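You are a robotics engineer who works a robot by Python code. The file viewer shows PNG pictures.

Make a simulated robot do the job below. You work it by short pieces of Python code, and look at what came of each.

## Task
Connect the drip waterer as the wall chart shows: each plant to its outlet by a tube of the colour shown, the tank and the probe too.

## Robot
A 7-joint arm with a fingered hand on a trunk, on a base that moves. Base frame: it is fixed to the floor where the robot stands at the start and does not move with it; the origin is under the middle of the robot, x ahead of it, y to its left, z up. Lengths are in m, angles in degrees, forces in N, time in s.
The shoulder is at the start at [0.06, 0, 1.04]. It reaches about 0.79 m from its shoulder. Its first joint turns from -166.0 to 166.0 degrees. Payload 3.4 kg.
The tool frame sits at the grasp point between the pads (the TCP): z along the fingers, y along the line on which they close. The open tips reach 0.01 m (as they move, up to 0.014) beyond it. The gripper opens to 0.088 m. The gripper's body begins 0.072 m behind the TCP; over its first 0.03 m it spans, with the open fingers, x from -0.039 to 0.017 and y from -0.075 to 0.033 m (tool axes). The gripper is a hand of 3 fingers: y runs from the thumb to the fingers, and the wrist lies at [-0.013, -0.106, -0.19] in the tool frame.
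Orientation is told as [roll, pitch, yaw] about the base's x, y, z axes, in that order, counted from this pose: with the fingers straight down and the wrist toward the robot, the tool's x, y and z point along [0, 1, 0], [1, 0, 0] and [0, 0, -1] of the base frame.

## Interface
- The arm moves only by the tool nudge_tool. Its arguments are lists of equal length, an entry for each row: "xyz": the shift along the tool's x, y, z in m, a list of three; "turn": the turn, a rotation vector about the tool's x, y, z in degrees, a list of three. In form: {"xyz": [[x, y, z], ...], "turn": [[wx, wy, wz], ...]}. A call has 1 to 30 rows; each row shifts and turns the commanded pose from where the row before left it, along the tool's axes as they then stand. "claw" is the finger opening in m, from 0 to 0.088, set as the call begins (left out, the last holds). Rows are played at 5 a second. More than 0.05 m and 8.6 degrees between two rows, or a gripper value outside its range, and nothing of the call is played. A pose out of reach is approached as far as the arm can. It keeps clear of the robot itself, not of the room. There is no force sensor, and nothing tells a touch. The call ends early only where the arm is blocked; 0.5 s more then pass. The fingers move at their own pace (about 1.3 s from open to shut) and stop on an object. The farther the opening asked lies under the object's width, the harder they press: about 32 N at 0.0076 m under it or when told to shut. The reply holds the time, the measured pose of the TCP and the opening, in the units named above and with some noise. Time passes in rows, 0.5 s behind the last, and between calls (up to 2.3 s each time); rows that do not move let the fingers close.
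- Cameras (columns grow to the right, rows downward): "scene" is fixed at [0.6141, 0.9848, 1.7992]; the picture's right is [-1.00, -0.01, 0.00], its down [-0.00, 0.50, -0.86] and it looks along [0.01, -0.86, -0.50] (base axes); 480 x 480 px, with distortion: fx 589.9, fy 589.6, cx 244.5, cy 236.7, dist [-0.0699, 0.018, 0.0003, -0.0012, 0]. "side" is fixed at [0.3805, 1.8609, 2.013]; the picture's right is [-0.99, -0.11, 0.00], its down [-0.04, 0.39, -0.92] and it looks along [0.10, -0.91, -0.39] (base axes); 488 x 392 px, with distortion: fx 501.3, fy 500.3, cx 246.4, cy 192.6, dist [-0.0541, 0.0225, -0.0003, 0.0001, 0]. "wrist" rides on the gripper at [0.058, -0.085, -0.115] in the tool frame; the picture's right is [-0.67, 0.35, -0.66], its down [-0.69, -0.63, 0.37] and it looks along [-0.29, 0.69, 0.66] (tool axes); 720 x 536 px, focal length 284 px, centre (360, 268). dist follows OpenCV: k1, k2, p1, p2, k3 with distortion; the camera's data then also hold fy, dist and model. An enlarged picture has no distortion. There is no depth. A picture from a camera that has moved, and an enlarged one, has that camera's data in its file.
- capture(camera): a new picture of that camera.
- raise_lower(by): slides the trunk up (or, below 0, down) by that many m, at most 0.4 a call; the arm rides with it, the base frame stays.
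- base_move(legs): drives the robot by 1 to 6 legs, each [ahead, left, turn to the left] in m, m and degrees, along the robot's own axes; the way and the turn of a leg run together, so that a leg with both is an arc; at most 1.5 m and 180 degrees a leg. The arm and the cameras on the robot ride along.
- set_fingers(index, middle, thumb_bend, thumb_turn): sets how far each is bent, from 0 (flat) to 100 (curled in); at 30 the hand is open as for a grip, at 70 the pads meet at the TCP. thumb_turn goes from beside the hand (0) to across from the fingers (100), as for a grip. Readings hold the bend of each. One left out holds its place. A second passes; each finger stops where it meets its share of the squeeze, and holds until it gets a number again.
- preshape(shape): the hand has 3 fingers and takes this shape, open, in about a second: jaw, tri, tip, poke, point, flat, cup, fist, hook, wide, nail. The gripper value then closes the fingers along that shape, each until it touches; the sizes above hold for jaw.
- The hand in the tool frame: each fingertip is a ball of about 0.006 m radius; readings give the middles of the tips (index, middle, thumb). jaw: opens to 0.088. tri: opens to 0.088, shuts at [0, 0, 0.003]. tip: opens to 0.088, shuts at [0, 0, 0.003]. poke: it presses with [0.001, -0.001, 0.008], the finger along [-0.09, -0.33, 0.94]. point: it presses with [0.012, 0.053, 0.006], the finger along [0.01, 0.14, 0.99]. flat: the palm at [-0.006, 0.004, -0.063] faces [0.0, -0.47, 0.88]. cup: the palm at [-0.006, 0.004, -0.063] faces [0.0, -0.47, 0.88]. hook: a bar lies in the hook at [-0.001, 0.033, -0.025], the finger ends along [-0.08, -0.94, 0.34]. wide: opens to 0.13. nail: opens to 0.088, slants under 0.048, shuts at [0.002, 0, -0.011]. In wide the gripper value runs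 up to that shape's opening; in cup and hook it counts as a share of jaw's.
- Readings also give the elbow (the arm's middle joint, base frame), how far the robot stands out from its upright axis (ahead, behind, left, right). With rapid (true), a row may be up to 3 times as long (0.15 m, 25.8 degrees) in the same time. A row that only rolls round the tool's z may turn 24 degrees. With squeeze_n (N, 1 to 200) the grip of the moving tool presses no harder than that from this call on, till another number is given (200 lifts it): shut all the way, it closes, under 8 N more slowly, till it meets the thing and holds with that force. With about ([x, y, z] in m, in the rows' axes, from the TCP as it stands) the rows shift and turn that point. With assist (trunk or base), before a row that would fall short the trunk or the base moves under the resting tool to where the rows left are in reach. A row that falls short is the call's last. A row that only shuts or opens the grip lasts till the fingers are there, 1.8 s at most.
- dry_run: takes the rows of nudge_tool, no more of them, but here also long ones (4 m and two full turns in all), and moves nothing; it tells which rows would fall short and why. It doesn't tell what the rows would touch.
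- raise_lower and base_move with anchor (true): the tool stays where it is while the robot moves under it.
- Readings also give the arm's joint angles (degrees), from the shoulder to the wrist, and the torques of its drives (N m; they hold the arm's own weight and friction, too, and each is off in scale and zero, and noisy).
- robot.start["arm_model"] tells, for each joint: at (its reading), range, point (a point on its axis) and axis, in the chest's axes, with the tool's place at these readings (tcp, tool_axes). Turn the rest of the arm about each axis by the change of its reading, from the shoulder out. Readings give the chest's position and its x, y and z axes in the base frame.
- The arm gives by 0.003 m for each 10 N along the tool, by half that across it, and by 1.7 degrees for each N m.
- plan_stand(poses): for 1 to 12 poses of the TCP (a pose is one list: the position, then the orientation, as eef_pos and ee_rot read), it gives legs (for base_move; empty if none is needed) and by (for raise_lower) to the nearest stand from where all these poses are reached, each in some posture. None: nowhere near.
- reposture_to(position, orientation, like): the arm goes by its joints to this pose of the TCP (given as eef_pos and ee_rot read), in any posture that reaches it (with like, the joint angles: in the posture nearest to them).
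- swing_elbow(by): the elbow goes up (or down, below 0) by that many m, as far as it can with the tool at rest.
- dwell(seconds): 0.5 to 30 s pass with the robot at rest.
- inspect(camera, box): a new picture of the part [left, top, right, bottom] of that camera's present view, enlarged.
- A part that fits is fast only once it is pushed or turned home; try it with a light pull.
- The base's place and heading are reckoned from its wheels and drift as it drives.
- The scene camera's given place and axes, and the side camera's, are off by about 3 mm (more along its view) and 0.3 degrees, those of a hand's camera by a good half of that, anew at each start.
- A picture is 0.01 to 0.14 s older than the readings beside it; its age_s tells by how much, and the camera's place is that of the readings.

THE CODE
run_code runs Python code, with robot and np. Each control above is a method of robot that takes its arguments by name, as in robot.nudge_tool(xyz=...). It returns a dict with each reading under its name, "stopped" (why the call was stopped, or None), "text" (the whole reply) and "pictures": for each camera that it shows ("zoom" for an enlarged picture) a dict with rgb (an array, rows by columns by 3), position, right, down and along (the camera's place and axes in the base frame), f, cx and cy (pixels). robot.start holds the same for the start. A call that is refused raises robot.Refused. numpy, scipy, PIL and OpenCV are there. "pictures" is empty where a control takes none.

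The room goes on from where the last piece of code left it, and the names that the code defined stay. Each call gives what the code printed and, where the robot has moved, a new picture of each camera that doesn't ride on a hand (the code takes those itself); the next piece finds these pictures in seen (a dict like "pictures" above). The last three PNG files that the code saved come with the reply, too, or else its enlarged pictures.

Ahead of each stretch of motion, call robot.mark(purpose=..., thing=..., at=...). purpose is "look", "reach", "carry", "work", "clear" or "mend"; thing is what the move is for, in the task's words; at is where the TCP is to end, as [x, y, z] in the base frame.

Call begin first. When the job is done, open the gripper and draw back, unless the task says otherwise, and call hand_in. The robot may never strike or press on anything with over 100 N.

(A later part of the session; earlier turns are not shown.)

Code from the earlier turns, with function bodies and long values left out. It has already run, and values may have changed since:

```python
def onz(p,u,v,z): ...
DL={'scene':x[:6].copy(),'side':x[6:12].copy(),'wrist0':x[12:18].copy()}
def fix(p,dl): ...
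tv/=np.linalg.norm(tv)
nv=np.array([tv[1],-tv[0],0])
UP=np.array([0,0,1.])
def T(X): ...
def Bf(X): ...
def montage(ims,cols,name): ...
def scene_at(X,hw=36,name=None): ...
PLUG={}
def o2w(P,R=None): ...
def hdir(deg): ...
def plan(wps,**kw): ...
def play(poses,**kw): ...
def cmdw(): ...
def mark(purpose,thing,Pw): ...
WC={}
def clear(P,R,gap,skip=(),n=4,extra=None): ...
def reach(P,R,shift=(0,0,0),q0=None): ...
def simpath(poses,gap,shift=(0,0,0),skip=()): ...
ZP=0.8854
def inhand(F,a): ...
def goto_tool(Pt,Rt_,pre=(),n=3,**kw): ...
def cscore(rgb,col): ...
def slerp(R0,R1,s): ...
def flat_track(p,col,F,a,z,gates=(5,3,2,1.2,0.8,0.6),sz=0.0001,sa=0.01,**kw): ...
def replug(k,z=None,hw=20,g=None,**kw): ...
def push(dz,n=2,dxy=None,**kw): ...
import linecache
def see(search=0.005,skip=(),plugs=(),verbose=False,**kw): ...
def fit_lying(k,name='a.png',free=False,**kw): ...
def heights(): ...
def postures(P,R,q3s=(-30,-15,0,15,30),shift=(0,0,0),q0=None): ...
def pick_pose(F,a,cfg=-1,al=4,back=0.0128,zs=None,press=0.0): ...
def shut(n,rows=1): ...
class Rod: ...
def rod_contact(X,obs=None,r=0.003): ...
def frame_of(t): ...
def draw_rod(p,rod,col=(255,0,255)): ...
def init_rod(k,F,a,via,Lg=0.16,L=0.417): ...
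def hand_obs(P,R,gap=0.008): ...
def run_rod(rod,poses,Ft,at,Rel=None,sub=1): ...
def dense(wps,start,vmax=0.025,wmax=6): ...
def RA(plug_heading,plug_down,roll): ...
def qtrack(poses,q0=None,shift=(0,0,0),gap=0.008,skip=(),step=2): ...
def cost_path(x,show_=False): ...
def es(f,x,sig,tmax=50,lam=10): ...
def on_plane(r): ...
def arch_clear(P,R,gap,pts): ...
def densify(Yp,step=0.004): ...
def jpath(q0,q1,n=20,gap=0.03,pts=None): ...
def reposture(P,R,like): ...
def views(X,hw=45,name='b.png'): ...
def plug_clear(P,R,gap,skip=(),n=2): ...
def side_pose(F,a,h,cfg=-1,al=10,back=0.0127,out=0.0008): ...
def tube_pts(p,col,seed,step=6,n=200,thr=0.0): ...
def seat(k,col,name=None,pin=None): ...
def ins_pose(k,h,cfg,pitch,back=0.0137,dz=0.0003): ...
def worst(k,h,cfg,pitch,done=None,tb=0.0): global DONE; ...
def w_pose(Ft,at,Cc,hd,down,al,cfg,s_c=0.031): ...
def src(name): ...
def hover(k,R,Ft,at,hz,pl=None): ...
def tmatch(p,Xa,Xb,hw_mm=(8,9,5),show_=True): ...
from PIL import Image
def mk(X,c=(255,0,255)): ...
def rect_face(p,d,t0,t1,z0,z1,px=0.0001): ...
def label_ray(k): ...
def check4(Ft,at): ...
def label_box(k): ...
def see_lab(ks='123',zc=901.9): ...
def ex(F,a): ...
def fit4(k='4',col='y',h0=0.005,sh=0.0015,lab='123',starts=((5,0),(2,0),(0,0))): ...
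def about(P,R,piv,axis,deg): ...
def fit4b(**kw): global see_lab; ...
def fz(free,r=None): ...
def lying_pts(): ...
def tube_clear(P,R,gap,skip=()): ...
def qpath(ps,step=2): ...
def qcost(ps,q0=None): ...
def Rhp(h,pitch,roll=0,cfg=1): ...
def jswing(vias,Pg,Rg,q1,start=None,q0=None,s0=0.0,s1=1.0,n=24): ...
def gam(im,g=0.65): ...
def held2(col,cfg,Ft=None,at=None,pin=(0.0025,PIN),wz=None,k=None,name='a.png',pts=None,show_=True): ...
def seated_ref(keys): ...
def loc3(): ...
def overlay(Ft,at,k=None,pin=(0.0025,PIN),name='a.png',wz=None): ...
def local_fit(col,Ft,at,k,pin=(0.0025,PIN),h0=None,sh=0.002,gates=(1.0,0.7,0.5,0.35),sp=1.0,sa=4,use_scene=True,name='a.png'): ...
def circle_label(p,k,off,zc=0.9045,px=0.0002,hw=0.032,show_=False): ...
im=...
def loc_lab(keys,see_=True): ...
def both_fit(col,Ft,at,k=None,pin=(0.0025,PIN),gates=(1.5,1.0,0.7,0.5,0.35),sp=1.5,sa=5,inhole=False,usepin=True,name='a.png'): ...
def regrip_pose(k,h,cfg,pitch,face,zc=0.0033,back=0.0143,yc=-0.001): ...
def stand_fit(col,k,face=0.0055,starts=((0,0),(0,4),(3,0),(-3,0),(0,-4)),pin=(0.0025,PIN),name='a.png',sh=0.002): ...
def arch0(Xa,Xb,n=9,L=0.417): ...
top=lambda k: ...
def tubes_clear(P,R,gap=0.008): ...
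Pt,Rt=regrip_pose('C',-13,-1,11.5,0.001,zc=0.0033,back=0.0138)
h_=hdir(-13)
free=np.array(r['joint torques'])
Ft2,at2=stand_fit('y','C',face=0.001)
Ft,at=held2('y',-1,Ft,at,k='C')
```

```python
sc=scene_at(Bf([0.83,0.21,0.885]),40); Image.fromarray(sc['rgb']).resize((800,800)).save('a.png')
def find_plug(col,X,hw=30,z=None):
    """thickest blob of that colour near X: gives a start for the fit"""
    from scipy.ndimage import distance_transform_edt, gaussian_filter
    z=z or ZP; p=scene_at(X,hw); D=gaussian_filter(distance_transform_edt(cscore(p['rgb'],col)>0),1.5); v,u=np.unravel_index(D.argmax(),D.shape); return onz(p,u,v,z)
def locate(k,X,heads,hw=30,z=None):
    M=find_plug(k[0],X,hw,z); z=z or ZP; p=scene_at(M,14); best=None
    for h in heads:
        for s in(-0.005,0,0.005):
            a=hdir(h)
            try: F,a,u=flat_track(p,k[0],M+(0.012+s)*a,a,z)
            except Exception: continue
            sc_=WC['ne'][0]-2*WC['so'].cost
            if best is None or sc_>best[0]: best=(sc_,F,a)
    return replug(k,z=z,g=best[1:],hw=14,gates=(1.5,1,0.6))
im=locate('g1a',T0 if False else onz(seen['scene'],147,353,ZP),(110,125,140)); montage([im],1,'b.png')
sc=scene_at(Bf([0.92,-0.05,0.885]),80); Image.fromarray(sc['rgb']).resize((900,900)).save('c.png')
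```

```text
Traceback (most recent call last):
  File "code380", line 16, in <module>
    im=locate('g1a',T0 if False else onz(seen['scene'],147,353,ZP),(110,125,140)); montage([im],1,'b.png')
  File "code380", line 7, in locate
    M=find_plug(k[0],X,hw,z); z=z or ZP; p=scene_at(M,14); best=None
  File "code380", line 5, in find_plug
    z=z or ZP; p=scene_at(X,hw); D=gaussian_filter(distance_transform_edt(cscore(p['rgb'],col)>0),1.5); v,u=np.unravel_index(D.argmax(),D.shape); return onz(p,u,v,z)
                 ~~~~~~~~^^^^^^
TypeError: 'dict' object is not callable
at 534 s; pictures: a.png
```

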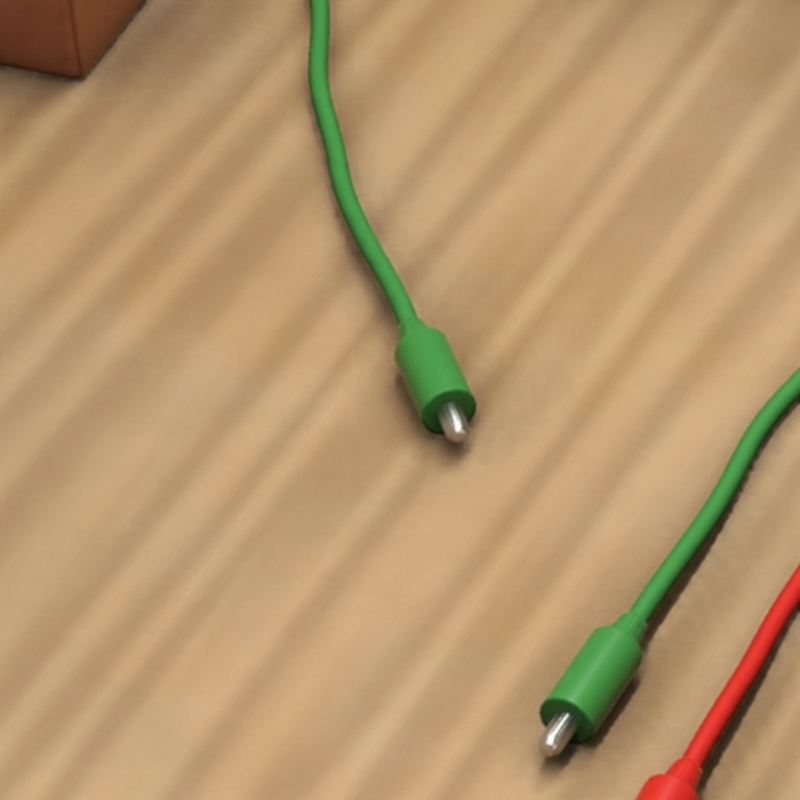

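```python
print(src('scene_at')); print(src('sc'))
import re
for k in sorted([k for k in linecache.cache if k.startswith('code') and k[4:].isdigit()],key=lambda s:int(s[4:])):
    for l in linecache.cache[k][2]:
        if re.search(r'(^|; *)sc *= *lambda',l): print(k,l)
```

```text
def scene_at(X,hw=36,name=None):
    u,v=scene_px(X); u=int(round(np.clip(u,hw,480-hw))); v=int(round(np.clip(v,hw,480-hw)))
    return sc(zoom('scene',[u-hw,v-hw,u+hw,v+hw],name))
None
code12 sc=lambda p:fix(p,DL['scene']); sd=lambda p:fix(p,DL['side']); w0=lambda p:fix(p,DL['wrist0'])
at 534 s; pictures: none, as the robot has not moved
```

```python
sc=lambda p:fix(p,DL['scene'])
im=locate('g1a',Bf([0.823,0.225,ZP]),(115,125,135),hw=18); montage([im],1,'b.png')
p_=scene_at(Bf([0.92,-0.05,0.885]),80); Image.fromarray(p_['rgb']).resize((900,900)).save('c.png')
F,a=PLUG['g1a']; Pq,Rq=pick_pose(F,a,1,2.5,back=0.0131,press=0.0002); print(T(Pq),clear(Pq,Rq,0.024,n=3),plug_clear(Pq,Rq,0.024,skip=('g1a',)))
for q in postures(Pq,Rq)[:4]: print(np.round(q))
```

```text
g1a [0.8183 0.2113 0.8855] yaw 130.7 pitch 0.3 [120] 14.4
[0.8257 0.2028 0.89  ] [('mtip-table', 1.1), ('mid-table', 6.5), ('palm-table', 70.2)] [('itip-g2a', 87.9), ('itip-r1a', 133.2)]
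[-14.  47.   0.  71.  33.  34. -49.]
[ -5.  48.  15.  71.  15.  31. -39.]
[  4.  51.  30.  71.  -5.  31. -27.]
[-23.  48. -15.  71.  49.  37. -57.]
at 534 s; pictures: b.png, c.png
```

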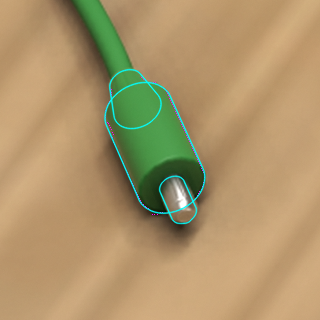

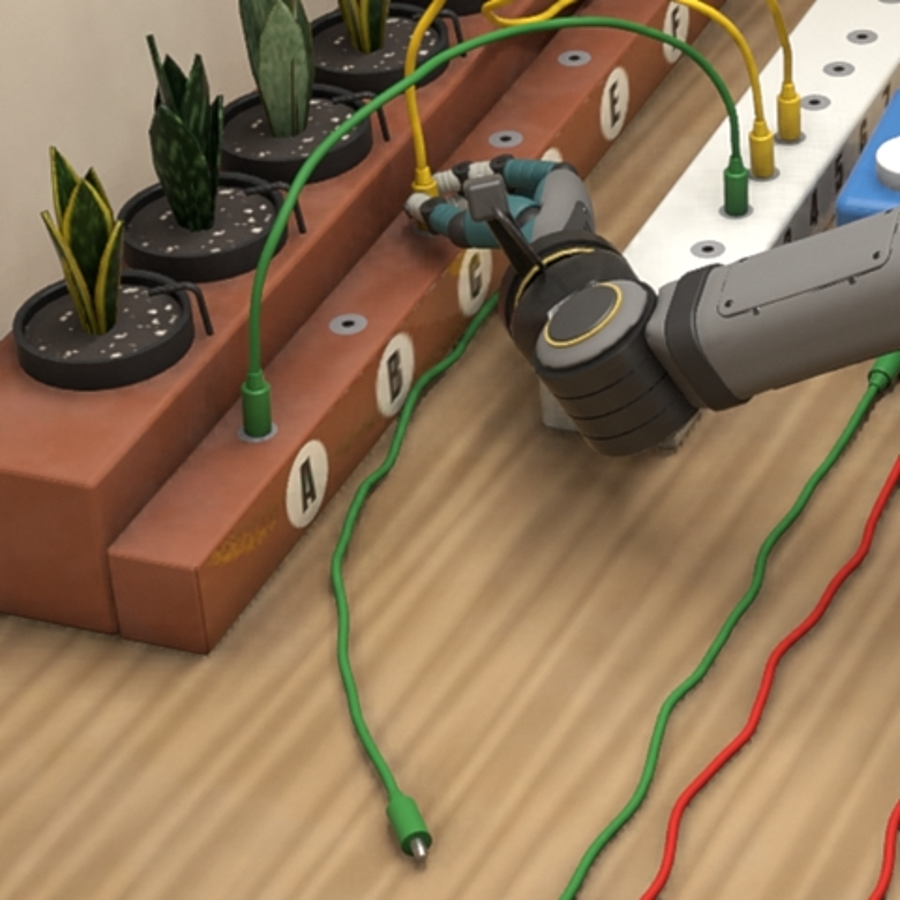

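```python
r=push(-0.0085,n=2,squeeze_n=14)
Pc,Rc=cmdw(); Ph=Pq+UP*0.014; q1=[q for q in postures(Ph,Rq,q3s=(0,)) if q[5]>0][0]; print(q1)
vias=[(0.05,Pc+UP*0.0015),(0.2,Pc-h_*0.04+UP*0.012),(0.45,Bf([0.87,-0.09,0.975])),(0.85,Ph+UP*0.04-tv*0.02)]
sw=jswing(vias,Ph,Rq,q1,start=(Pc,Rc),s0=0.25,s1=0.88); sw[0]=sw[0][:2]+(1.5,); sw[-1]=sw[-1][:2]+(1.0,)
ps=plan(sw,vmax=0.04,wmax=7); qc=qcost(ps); sp_=simpath(ps[2:],0.024); print(qc,sp_); print(min([min(tubes_clear(*o2w(*p),0.024),key=lambda x:x[2]) for p in ps[3:]],key=lambda x:x[2]))
if qc[0]<20 and sp_[1][0][1]>0 and len(ps)<=30:
    mark('mend','green tube that fell between pump and planter',Pq)
    r=play(ps,claw=0.024,squeeze_n=7); free=np.array(r['joint torques'])
    Pw,Rw=see(plugs=('g1a','g2a','r1a'),verbose=True); print('tool-target',np.round(T(Pw-Ph)*1000,1),heights())
    F,a=fit_lying('g1a'); p_=scene_at(Bf([0.94,-0.2,0.885]),25); montage([seat('C','y'),p_['rgb']],2,'b.png')
```

```text
t 535.6 stopped None TCP(dtz) [ 0.9809 -0.1699  0.9469] off cmd mm [-0.9 -0.   0.2] deg [ 0.1  0.  -0.1] gap 0.0059
  q [9.3, 74.2, 17.6, 44.4, 63.2, -54.5, 19.1] tq [-0.91, -12.83, 1.68, -6.43, -0.54, 0.91, -0.06] elbow [ 0.5269 -0.0374  1.0811] tips [[0.0059, 0.0085, 0.0034], [-0.0106, 0.008, 0.0032], [0.0004, -0.0108, 0.0014]] [68.0, 68.0, 66.0, 100.0]
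[-14.0998  45.345    0.      71.1559  31.7914  34.7583 -47.6695]
(np.float64(16.361181965351165), np.float64(440.8328728448521), np.float64(0.9857039281022398), 8.189404525800574e-05, [-11, 45, 5, 71, 27, 34, -45]) (27, [('flange-pump', 11.4), ('mtip-ledge', 12.4), ('ttip-plugC', 15.1), ('mtip-table', 15.1), ('mid-ledge', 16.9)], [-11, 45, 5, 71, 27, 34, -45], 0.0001)
('y1', 'itip', np.float64(44.3))
t 543.5 stopped None TCP(dtz) [0.8265 0.2039 0.9029] off cmd mm [ 0.8  1.1 -1.1] deg [ 0.1 -0.1 -0.3] gap 0.0241
  q [-11.5, 45.6, 4.0, 71.0, 27.5, 33.8, -45.3] tq [0.36, -12.03, 0.92, -6.52, 0.18, -0.31, 0.0] elbow [0.4759 0.042  1.2027] tips [[0.0059, 0.0188, 0.0034], [-0.0091, 0.0179, 0.0029], [0.0005, -0.0194, 0.0028]] [59.0, 59.0, 59.0, 100.0]
g1a 0.165 [78] 5.2 [ 2.5 -2.1  0. ] 0.6 True
g2a 0.134 [158] 34.1 [ 1.7 -1.1  0. ] 0.6 True
r1a 0.123 [159] 11.3 [ 1.4 -0.7  0. ] 1.6 True
loc ['pg1a', 'pg2a', 'pr1a'] cost 1.2 tool-reading mm [-1.5  1.1 -0.2] tool-cmd [-0.7  2.2 -1.2] sd [0.35 0.34 0.53] rot [0.01 0.   0.01]
tool-target [-0.7  2.2 -1.2] [20.7 20.5 21.1]
g1a moved mm [ 0.1 -0.2 -0.1] deg 0.5 [82] 2.7
C face - socket [ 0.18 -0.02  0.01] tilt [-3.9  0.1] [149] [0.07 0.34 0.23 0.57 0.5 ]
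at 543 s; pictures: scene, side, a.png, b.png
```

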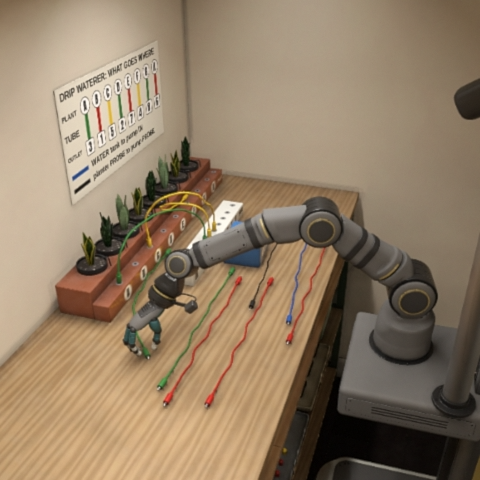

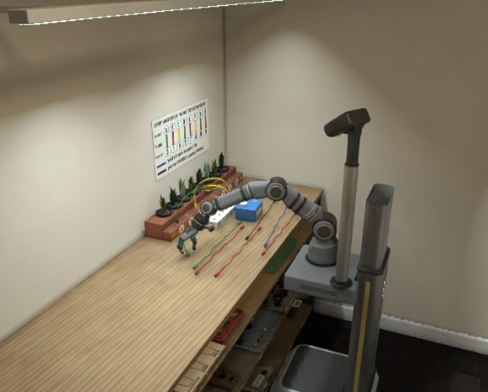

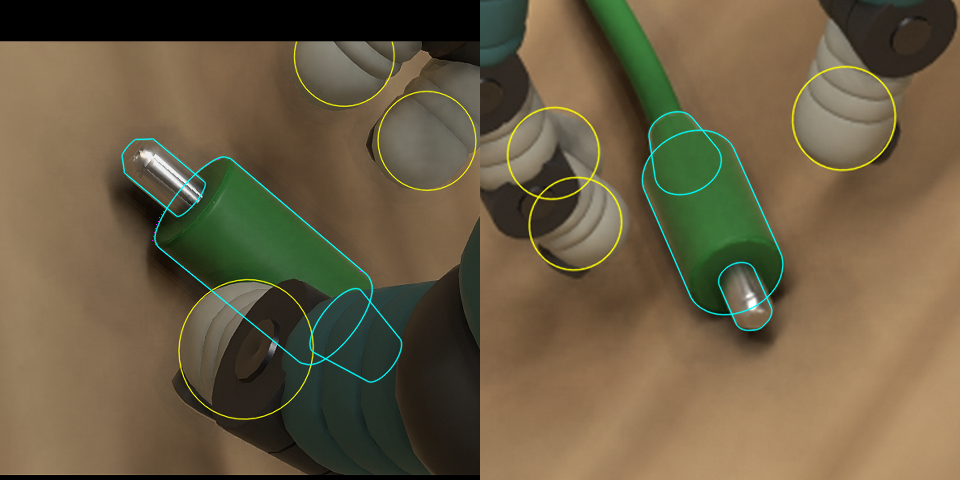

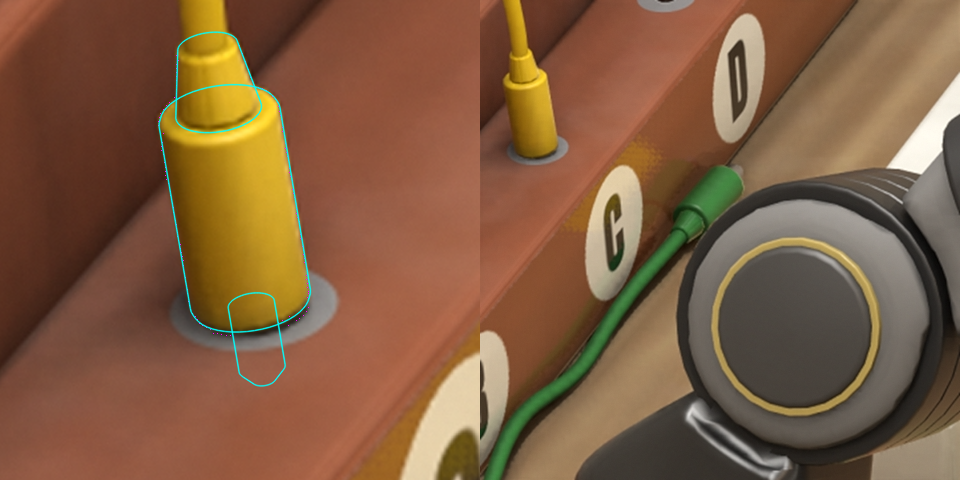

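```python
r=goto_tool(Pq,Rq,pre=[(Pq+UP*0.005,Rq,1)],n=2); print(fz(free))
Pw,Rw=see(plugs=('g2a','r1a')); print(heights(),np.round(T(Pw-Pq)*1000,1)); Ft0,at0=inhand(*PLUG['g1a']); print(Ft0,at0)
shut(7); shut(22); print(fz(free))
Pw,Rw=see(plugs=('g2a','r1a')); print(heights()); Ft,at=held2('g',1,Ft0*[1,0,1]+[0,-0.002,0],at0)
```

```text
t 544.9 stopped None TCP(dtz) [0.8267 0.2016 0.8915] off cmd mm [0.3 1.  0.3] deg [ 0.2 -0.1 -0. ] gap 0.0241
  q [-10.6, 47.0, 5.0, 71.2, 27.9, 32.7, -47.0] tq [-0.06, -11.16, 0.72, -7.12, 0.1, -0.24, 0.12] elbow [0.4799 0.0402 1.1964] tips [[0.0059, 0.0188, 0.0034], [-0.0091, 0.0179, 0.0029], [0.0005, -0.0194, 0.0028]] [59.0, 59.0, 59.0, 100.0]
[-0.  -0.4  1. ]
loc ['pg2a', 'pr1a'] cost 0.7 tool-reading mm [-1.4  0.2 -0.4] tool-cmd [-1.1  1.2 -0. ] sd [0.52 0.77 0.93] rot [ 0.01  0.01 -0.  ]
[9.  8.9 9.5] [-0.5 -1.   1.2]
[0.0115 0.0011 0.0062] [0.9993 0.0029 0.0385]
t 546.2 stopped None TCP(dtz) [0.8266 0.2017 0.8915] off cmd mm [0.3 1.1 0.3] deg [ 0.1 -0.  -0. ] gap 0.0079
  q [-10.6, 47.0, 5.0, 71.1, 27.9, 32.7, -47.0] tq [0.25, -11.48, 0.96, -6.74, 0.13, -0.28, 0.05] elbow [0.4799 0.0402 1.1964] tips [[0.005, 0.0095, 0.0032], [-0.0088, 0.0092, 0.004], [-0.0001, -0.0112, 0.0017]] [66.0, 66.0, 66.0, 100.0]
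t 547.0 stopped None TCP(dtz) [0.8267 0.2017 0.892 ] off cmd mm [0.4 1.1 0.8] deg [ 0.2 -0.1 -0. ] gap 0.0066
  q [-10.6, 47.0, 5.0, 71.1, 27.9, 32.7, -47.0] tq [0.14, -11.19, 0.76, -6.27, 0.1, 0.03, 0.09] elbow [0.4797 0.0412 1.1965] tips [[0.009, 0.0073, 0.0035], [-0.0075, 0.0094, 0.0038], [-0.0001, -0.0098, 0.0022]] [69.0, 66.0, 67.0, 100.0]
[1.5 0.2 0.7]
loc ['pg2a', 'pr1a'] cost 0.9 tool-reading mm [-2.  -0.2  0.6] tool-cmd [-1.6  0.9  1.4] sd [0.52 0.77 0.93] rot [-0.    0.    0.03]
[10.6  9.5 11.5]
in hand F [ 0.0096 -0.0032  0.0052] a [ 0.9914 -0.1275  0.0281] alpha 1.6 behind [ 2.  18.6  8.9] outward [1.7 0.9 2.7] give [-2.  -2.2 -5. ] sd [0.34 0.1  0.45 0.84 2.02] [69]
  cost 6.6 MEAN OFFSET 2.03
at 548 s; pictures: scene, side, a.png
```

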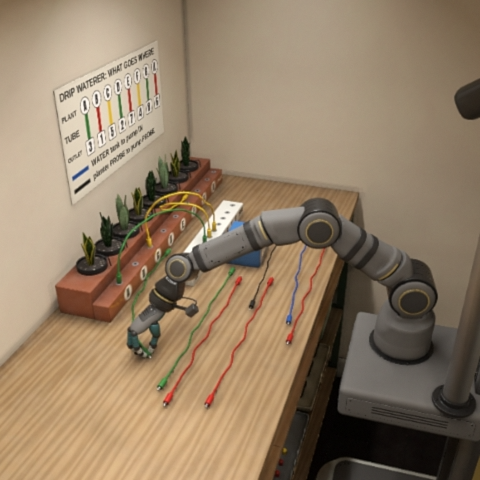

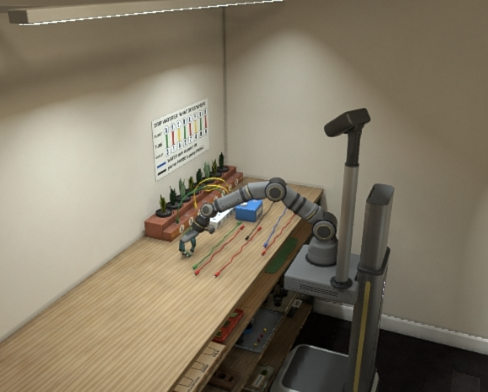

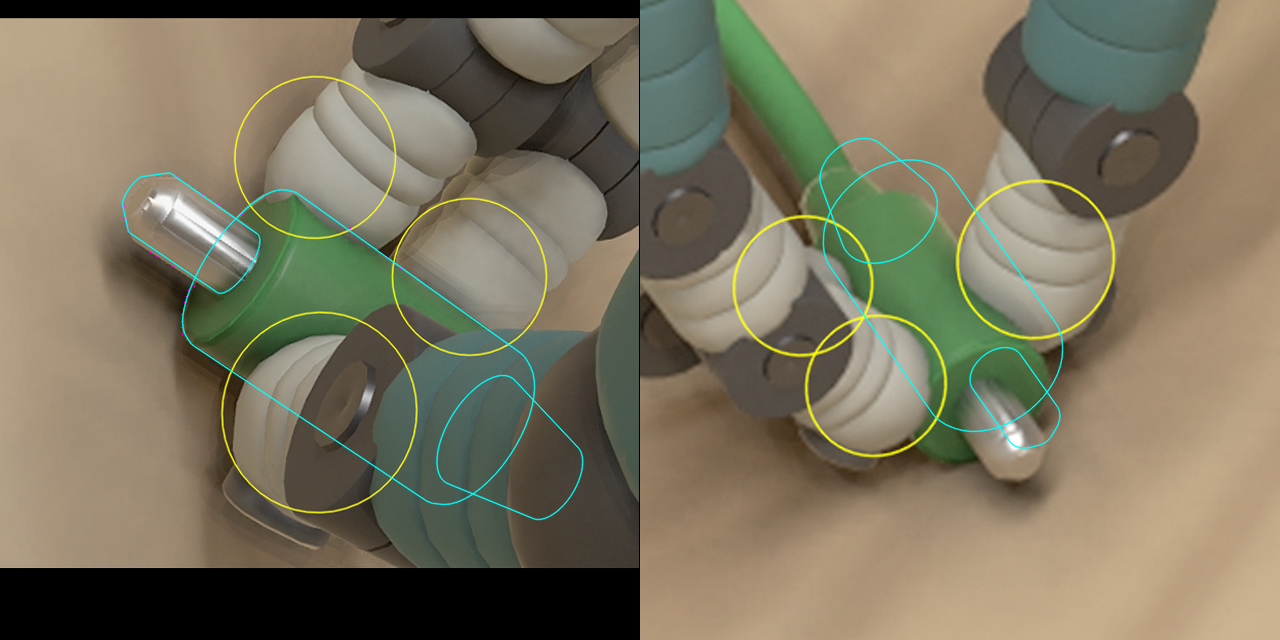

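```python
Pc,Rc=cmdw(); Pe=Pc+Bf([-0.068,0.24,0.0005]); print(reach(Pe,Rc))
wps=[(Pc+Bf([-0.012,0.03,0.0005]),Rc,2),(Pc+Bf([-0.025,0.125,0.0008]),Rc),(Pe,Rc)]
ps=plan(wps,vmax=0.025); print(simpath(ps,0.008),min([plug_clear(*o2w(*p),0.008,skip=('g1a',))[0] for p in ps],key=lambda x:x[1]))
mark('mend','green tube that fell between pump and planter',Pe)
r=play(ps,squeeze_n=12)
p_=scene_at(Bf([0.84,0.2,0.885]),100); Image.fromarray(p_['rgb']).resize((900,900)).save('c.png')
```

```text
(np.float64(0.554), [-46, 62, -12, 45, 18, 38, -8], 0.0)
(12, [('mtip-table', 2.3), ('mid-table', 7.1), ('palm-table', 71.6), ('flange-table', 100.1)], [-45, 62, -12, 45, 18, 38, -8], 0.0001) ('thumb-g2a', 26.0)
t 550.5 stopped None TCP(dtz) [0.7585 0.4406 0.893 ] off cmd mm [ 0.2 -0.   1.3] deg [ 0.2 -0.1 -0.1] gap 0.0069
  q [-44.6, 61.9, -10.2, 44.7, 16.4, 37.4, -7.2] tq [-0.95, -10.57, 0.46, -5.81, 0.16, -0.01, 0.12] elbow [0.4502 0.1654 1.1364] tips [[0.0063, 0.0089, 0.0029], [-0.0088, 0.0093, 0.0036], [-0.0001, -0.0098, 0.0022]] [68.0, 67.0, 67.0, 100.0]
at 551 s; pictures: scene, side, c.png
```

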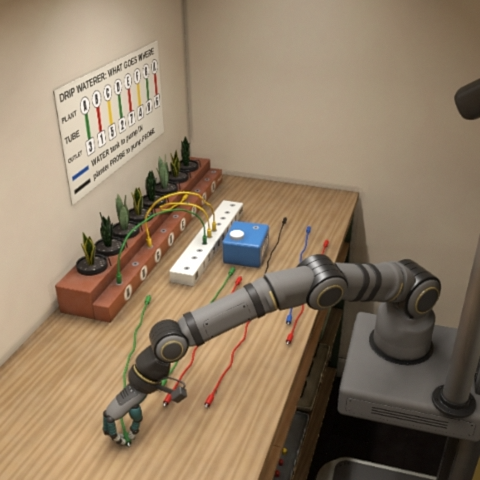

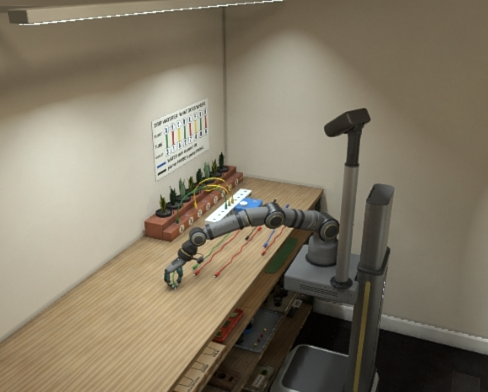

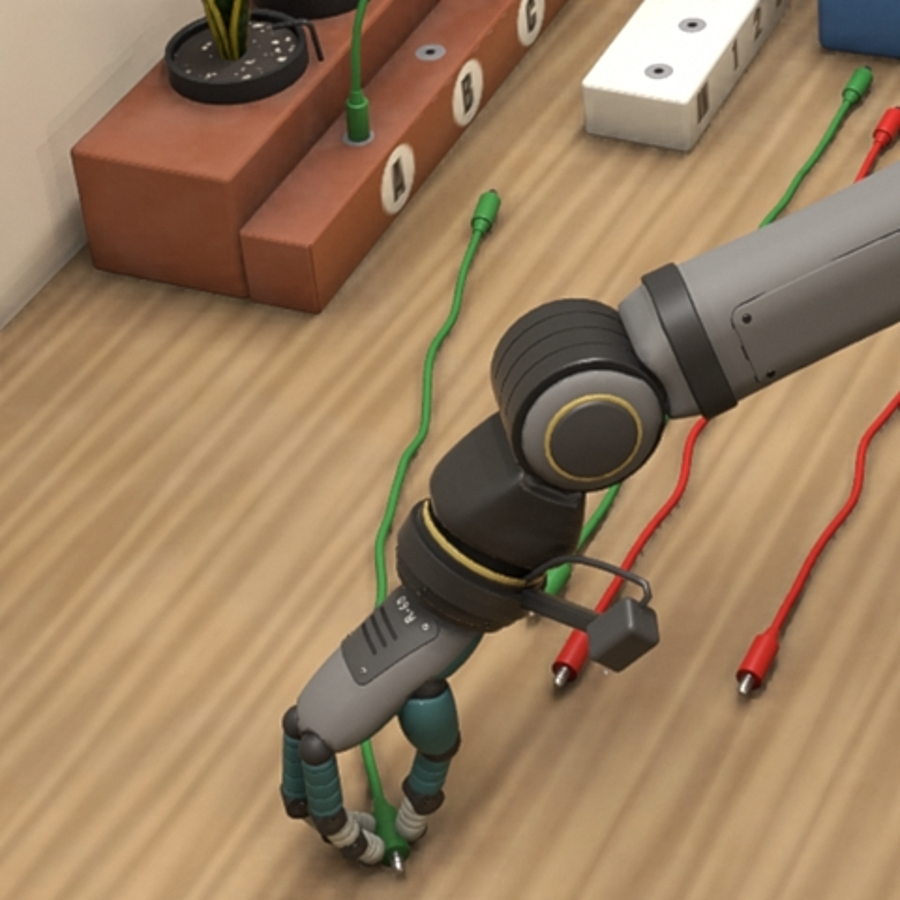

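```python
X=onz(p_,487*480/900,210*480/900,ZP); im=locate('g1b',X,(-85,-75,-65),hw=14); montage([im],1,'b.png')
F,a=PLUG['g1b']; Pq,Rq=pick_pose(F,a,-1,2.5,back=0.0133,press=0.0003); print(T(Pq),clear(Pq,Rq,0.024,n=4),tubes_clear(Pq,Rq,0.024),reach(Pq,Rq))
Pw,Rw=see(); Ft2,at2=held2('g',1,Ft,at)
```

```text
g1b [0.9124 0.0013 0.8853] yaw -77.2 pitch -0.4 [122] 9.7
[0.909  0.0163 0.8897] [('mtip-table', 1.4), ('mid-ledge', 1.9), ('mid-table', 6.8), ('index-ledge', 16.0)] [('g3', 'mid', np.float64(32.8)), ('y2', 'wrist', np.float64(215.8)), ('y1', 'flange', np.float64(142.4))] (np.float64(0.539), [-4, 56, -10, 55, 23, 35, -28], 0.0001)
loc [] cost 0 tool-reading mm [ 0.4 -1.   0.2] tool-cmd [ 0.5 -1.   1.5] sd [1. 1. 1.] rot [0. 0. 0.]
in hand F [ 0.0099 -0.0026  0.005 ] a [ 0.9828 -0.1155 -0.1439] alpha -8.3 behind [ 4.6 19.6  8.6] outward [2.6 4.1 4.2] give [-1.1 -1.9 -4.1] sd [0.39 0.12 0.49 0.57 1.19] [78]
  cost 8.0 MEAN OFFSET 3.78
at 551 s; pictures: b.png, a.png
```

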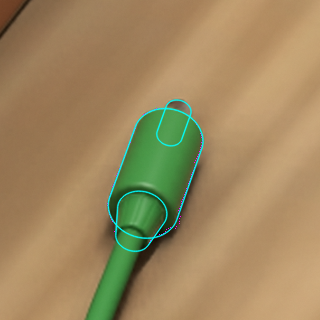

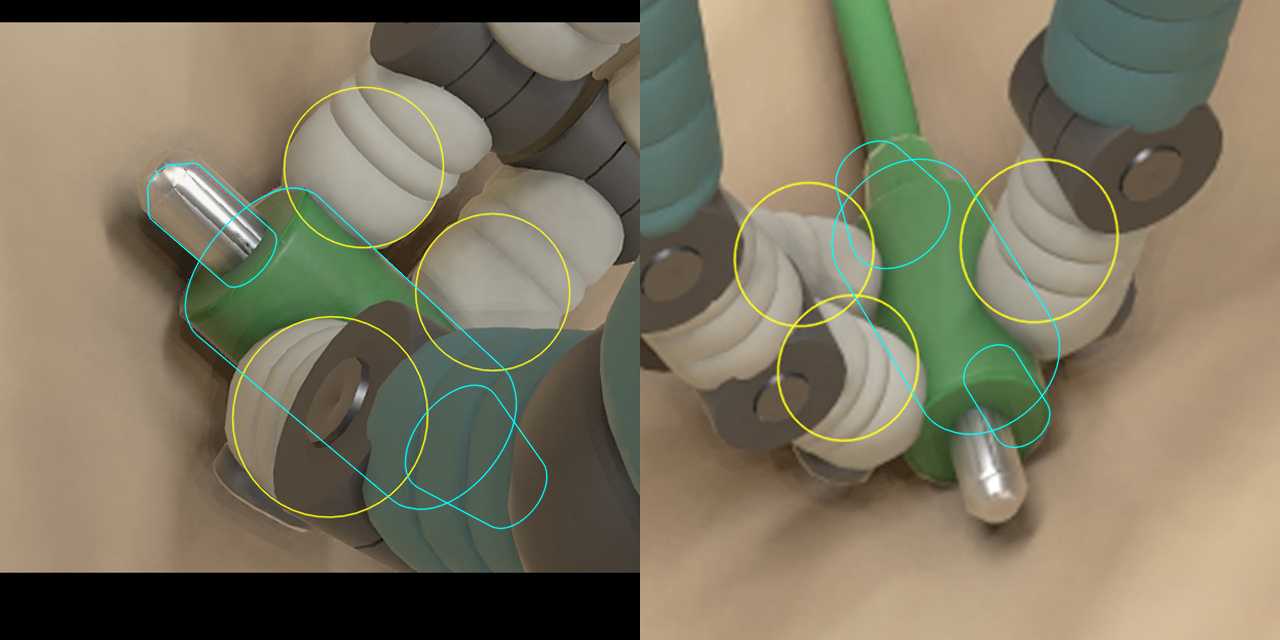

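```python
F,a=PLUG['g1b']; M=F-0.012*a-hdir(13)*0.0015; Pq,Rq=pick_pose(M+0.012*a,a,-1,2.5,back=0.0133,press=0.0003)
Pc,Rc=cmdw(); Ph=Pq+UP*0.013
wps=[(Pc+UP*0.002,Rc,1.5),(Pc+UP*0.03,Rc),(Bf([0.85,0.16,0.935]),slerp(Rc,Rq,0.7)),(Ph+UP*0.016-nv*0.003,Rq),(Ph,Rq,1.5)]
ps=plan(wps,vmax=0.045); sp_=simpath(ps[1:],0.024); print(sp_,qcost(ps))
if sp_[1][0][1]>0:
    mark('reach','green tube for plant D and outlet 2',Pq)
    r=play(ps,claw=0.024,squeeze_n=7); free=np.array(r['joint torques'])
    montage([replug('g1b',hw=14)],1,'b.png')
    Pw,Rw=see(plugs=('g1b',),verbose=True); print('tool-target',np.round(T(Pw-Ph)*1000,1),heights())
    F,a=fit_lying('g1b')
```

```text
(14, [('mid-ledge', 3.4), ('mtip-table', 8.6), ('mid-table', 14.0), ('index-ledge', 17.4), ('mid-plugA', 19.5)], [-5, 55, -12, 55, 25, 36, -28], 0.0001) (np.float64(9.083248769209142), np.float64(163.978066597668), np.float64(32.26797932875922), 9.248211457145252e-05, [-5, 55, -12, 55, 25, 36, -28])
t 554.8 stopped None TCP(dtz) [0.9088 0.0134 0.9024] off cmd mm [ 1.2 -2.6 -0.3] deg [ 0.1 -0.1 -0.2] gap 0.0235
  q [-4.7, 55.5, -11.4, 54.3, 24.4, 36.6, -27.8] tq [0.28, -12.1, 0.05, -6.82, 0.1, -0.52, 0.03] elbow [0.5063 0.0065 1.165 ] tips [[0.0053, 0.0183, 0.003], [-0.009, 0.018, 0.0042], [-0.0006, -0.0191, 0.0031]] [59.0, 59.0, 60.0, 100.0]
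g1b [0.9153 0.0023 0.8853] yaw -77.2 pitch -0.6 [122] 17.1
g1b 0.169 [128] 9.6 [ 1.  -2.9  0. ] 1.4 True
loc ['pg1b'] cost 1.4 tool-reading mm [-1.4  1.8 -0.4] tool-cmd [-0.2 -0.8 -0.7] sd [0.81 0.74 1.17] rot [0.01 0.   0.  ]
tool-target [-0.2 -0.8 -0.7] [19.6 19.  20.3]
g1b moved mm [ 0.1 -0.3 -0.1] deg 0.6 [132] 9.5
at 555 s; pictures: scene, side, b.png, a.png
```

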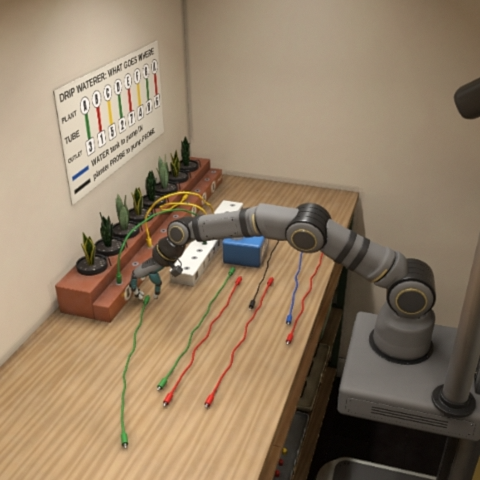

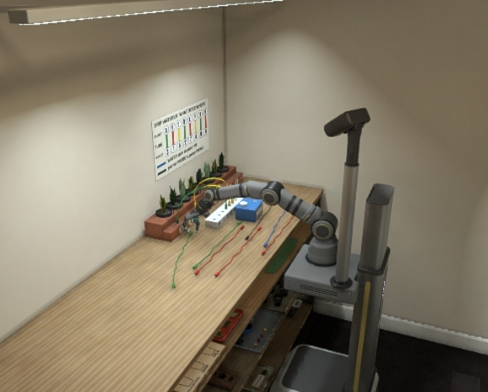

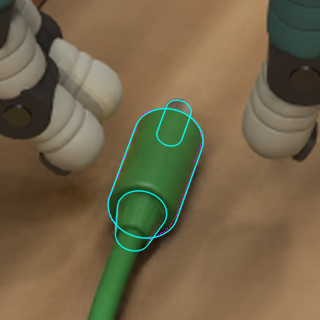

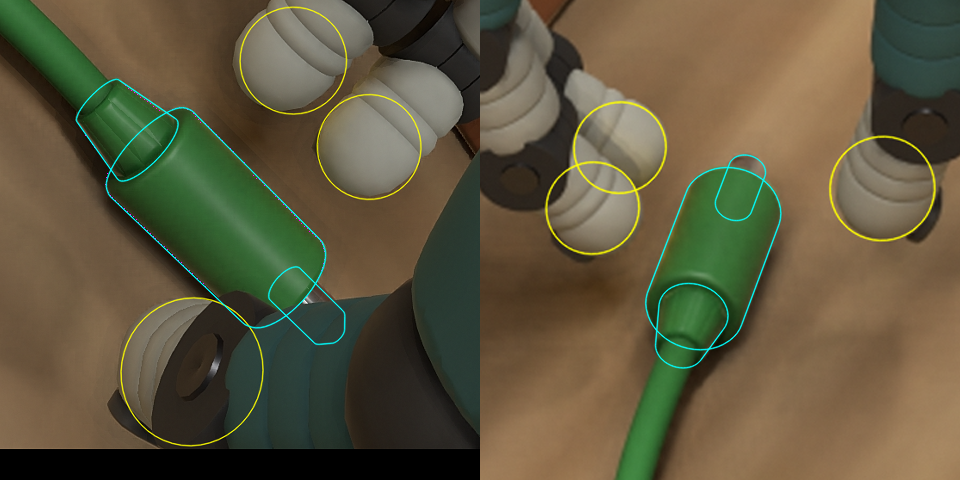

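```python
F,a=PLUG['g1b']; M=F-0.012*a-hdir(13)*0.0035; Pq,Rq=pick_pose(M+0.012*a,a,-1,2.5,back=0.0133,press=0.0006); print(clear(Pq,Rq,0.024,n=3))
r=goto_tool(Pq,Rq,pre=[(Pq+UP*0.005,Rq,1)],n=2); print(fz(free))
Pw,Rw=see(plugs=('g1b',),verbose=True); print(heights(),np.round(T(Pw-Pq)*1000,1),inhand(*PLUG['g1b']))
```

```text
[('mtip-table', 1.1), ('mid-ledge', 2.4), ('mid-table', 6.5)]
t 556.2 stopped None TCP(dtz) [0.9089 0.0173 0.8908] off cmd mm [ 0.2 -0.   0.7] deg [ 0.  -0.3  0.1] gap 0.0234
  q [-4.5, 56.7, -10.7, 54.5, 24.6, 35.1, -28.6] tq [0.35, -12.32, -0.26, -6.0, 0.01, -0.37, -0.02] elbow [0.5059 0.0085 1.1595] tips [[0.0047, 0.0177, 0.0034], [-0.009, 0.018, 0.0042], [-0.0006, -0.0191, 0.0031]] [59.0, 59.0, 60.0, 100.0]
[ 1.1  0.5 -0.3]
g1b 0.161 [127] 15.3 [ 0.1 -1.8  0. ] 2.2 True
loc ['pg1b'] cost 0.5 tool-reading mm [-1.5  0.7 -0.9] tool-cmd [-1.3  0.7 -0.2] sd [0.84 0.78 1.12] rot [0. 0. 0.]
[7.2 6.9 8.3] [-1.1  1.4  0.5] (array([-0.0169,  0.0042,  0.0053]), array([-0.9985, -0.0039,  0.0543]))
at 556 s; pictures: scene, side, 2932_zoom.png, 2933_zoom.png
```

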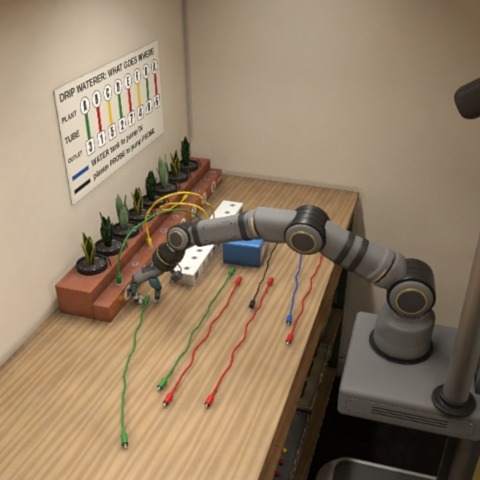

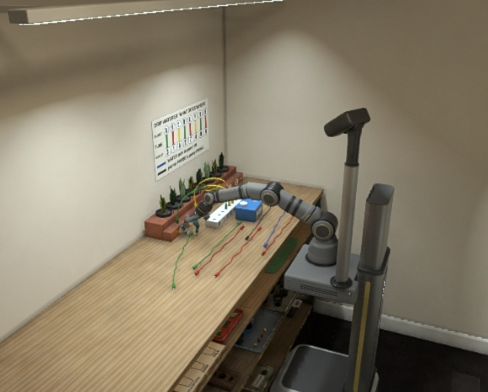

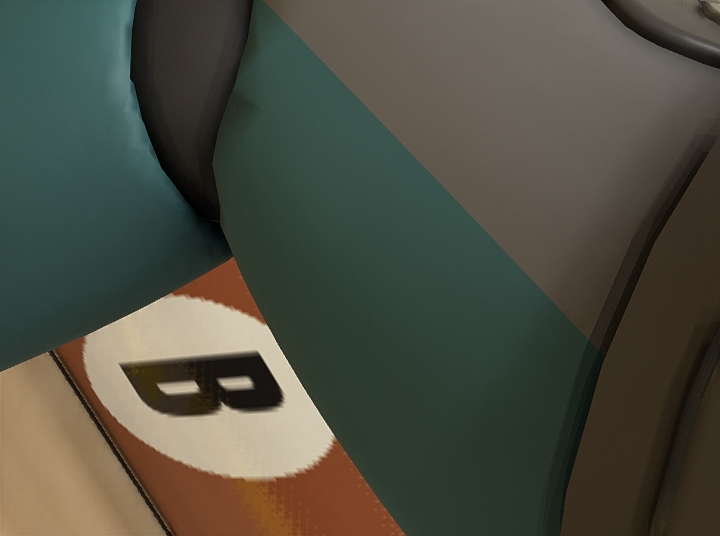

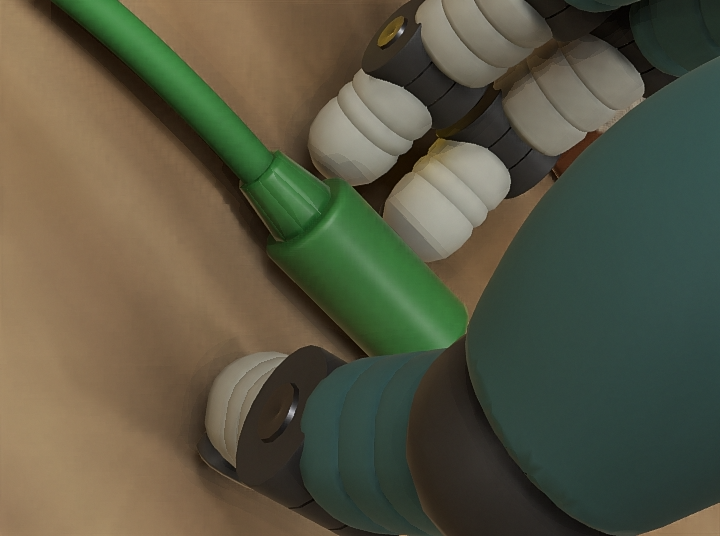

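```python
for n in ['held2','both_fit','stand_fit','overlay','push','shut','goto_tool','play','plan','cmdw','fz','heights','inhand','edge_pose','pick_pose','R_ins','ins_pose','hover','regrip_pose','about']:
    try:
        print(src(n)); print('-----')
    except Exception as e:
        print(n,'ERR',e)
```

```text
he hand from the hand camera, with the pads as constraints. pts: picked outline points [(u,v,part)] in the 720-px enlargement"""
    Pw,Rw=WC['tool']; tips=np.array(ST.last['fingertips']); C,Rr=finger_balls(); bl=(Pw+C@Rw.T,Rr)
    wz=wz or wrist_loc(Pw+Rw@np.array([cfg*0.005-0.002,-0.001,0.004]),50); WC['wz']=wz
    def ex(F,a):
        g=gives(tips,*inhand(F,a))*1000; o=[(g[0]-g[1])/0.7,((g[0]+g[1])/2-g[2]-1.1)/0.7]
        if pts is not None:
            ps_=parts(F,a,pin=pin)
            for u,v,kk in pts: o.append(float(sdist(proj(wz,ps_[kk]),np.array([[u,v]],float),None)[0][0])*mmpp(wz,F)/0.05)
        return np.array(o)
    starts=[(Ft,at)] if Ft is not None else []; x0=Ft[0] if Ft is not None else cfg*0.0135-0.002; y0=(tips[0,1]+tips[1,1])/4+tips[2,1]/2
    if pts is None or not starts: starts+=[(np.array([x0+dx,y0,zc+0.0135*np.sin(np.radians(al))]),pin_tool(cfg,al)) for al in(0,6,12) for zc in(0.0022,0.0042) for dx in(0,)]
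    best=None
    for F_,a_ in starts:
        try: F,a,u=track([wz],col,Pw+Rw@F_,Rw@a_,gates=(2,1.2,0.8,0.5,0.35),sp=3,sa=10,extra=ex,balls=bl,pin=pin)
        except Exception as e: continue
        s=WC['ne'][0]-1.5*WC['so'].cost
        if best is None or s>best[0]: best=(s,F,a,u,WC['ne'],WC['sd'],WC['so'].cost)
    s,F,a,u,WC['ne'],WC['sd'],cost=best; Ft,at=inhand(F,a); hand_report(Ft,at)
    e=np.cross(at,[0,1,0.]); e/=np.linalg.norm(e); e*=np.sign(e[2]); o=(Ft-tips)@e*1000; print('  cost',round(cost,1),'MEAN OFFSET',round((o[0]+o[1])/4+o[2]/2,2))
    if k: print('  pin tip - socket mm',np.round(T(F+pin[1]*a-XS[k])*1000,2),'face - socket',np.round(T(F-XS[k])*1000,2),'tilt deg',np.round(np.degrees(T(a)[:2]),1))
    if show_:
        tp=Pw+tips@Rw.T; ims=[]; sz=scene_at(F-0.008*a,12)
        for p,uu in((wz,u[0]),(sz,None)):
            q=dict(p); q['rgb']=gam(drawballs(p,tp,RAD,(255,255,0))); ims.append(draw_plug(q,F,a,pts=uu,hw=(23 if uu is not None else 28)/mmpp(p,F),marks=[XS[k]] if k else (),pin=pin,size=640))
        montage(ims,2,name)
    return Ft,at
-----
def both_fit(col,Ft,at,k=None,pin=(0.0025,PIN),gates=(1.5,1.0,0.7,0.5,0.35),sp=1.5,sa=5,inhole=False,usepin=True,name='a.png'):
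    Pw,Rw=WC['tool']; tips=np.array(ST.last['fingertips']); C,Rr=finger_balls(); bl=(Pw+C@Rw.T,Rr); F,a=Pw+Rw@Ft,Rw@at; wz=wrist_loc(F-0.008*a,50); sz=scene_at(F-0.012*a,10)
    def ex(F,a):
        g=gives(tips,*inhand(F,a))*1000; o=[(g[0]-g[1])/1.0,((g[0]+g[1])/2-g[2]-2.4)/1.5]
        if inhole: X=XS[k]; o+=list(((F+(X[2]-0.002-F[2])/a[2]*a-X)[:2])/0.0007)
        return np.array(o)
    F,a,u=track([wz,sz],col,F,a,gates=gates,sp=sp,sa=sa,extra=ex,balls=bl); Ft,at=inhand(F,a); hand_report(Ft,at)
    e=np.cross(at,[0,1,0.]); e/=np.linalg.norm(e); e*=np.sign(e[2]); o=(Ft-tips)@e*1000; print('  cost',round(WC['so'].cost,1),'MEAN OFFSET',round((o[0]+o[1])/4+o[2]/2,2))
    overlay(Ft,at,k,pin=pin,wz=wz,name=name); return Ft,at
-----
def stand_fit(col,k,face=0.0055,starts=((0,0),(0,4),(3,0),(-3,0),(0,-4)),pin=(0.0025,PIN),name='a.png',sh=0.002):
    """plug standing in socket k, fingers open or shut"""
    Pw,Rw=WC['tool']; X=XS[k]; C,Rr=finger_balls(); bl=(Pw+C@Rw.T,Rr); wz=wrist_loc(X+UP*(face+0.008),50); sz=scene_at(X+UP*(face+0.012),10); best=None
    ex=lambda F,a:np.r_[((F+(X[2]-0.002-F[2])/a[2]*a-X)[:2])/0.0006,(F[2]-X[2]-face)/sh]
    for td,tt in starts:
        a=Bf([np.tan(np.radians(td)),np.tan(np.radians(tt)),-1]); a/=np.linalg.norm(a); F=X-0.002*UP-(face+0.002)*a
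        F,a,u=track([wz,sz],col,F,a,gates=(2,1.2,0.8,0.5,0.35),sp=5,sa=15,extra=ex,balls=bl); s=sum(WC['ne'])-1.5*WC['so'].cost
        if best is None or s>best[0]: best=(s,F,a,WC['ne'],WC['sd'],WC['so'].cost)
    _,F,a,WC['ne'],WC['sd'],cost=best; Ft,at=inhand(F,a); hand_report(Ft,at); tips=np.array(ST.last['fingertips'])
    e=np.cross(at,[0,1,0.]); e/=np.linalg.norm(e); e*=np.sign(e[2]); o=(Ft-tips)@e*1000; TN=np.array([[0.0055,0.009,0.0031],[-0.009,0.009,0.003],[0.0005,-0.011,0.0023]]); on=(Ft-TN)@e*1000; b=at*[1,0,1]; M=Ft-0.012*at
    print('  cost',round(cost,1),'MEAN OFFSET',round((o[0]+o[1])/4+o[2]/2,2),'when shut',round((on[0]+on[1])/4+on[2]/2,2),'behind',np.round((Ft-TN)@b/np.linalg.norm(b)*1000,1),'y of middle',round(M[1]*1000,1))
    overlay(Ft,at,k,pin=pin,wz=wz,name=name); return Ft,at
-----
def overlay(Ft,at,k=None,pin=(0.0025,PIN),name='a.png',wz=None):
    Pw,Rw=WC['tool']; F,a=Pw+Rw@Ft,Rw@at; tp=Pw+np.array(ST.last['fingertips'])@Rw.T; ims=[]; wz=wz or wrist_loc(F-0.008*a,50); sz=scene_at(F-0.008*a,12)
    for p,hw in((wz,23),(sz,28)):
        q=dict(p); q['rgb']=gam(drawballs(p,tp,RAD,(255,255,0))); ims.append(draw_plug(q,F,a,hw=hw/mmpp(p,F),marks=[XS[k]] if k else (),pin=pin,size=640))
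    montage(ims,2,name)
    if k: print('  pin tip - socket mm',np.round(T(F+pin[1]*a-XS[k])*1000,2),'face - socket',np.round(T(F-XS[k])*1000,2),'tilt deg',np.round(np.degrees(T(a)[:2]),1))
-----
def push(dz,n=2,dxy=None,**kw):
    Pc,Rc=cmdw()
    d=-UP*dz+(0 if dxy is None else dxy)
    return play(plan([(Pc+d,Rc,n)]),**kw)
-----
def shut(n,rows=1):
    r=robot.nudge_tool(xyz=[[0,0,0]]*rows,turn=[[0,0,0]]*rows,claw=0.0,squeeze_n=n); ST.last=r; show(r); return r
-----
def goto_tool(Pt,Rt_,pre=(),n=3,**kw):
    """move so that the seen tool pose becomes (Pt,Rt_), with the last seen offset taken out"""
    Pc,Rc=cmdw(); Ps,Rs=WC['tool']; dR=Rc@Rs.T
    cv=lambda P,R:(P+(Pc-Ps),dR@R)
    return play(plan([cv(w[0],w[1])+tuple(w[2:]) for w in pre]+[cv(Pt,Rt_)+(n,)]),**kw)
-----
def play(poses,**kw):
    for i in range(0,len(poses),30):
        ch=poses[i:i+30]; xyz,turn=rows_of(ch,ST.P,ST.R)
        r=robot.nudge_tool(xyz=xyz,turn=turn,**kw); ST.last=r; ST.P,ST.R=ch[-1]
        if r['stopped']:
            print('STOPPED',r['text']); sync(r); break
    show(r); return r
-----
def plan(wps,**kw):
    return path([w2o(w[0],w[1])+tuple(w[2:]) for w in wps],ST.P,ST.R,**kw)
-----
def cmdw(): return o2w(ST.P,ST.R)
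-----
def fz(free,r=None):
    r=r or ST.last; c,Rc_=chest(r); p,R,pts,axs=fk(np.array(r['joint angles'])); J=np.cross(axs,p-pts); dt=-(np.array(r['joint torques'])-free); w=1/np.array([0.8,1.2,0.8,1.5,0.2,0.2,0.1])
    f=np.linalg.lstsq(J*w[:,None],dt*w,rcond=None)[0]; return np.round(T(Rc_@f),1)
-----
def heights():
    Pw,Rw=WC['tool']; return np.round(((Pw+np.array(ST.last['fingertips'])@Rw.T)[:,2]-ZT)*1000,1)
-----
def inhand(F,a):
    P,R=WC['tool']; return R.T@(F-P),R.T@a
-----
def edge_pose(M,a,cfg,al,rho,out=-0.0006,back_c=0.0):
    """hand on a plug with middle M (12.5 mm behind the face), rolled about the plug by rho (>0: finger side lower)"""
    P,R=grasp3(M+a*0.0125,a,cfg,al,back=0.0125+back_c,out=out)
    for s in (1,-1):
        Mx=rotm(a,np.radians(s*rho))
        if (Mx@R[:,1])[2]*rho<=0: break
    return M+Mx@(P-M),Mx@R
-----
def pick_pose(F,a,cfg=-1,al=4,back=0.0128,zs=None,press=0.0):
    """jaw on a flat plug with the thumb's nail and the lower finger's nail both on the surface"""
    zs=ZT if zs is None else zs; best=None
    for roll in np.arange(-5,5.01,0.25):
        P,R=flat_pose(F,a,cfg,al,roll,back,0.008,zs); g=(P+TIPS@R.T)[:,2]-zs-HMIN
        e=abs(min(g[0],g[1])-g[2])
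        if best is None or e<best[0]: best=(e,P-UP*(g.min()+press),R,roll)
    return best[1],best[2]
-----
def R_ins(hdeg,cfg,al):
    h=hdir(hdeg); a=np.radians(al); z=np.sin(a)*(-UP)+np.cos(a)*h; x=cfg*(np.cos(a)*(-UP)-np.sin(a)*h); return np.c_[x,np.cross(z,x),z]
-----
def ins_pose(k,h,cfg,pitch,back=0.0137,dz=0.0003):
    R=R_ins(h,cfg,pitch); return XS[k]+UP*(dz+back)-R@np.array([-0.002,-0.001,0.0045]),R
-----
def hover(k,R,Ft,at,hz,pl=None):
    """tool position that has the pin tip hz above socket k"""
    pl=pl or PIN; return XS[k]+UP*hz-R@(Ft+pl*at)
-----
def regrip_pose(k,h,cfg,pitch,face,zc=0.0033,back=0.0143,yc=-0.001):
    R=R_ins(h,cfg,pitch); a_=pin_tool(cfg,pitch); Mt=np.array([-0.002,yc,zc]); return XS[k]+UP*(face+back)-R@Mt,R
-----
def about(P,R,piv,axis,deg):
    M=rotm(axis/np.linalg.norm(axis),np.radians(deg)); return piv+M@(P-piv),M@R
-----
at 556 s; pictures: none, as the robot has not moved
```

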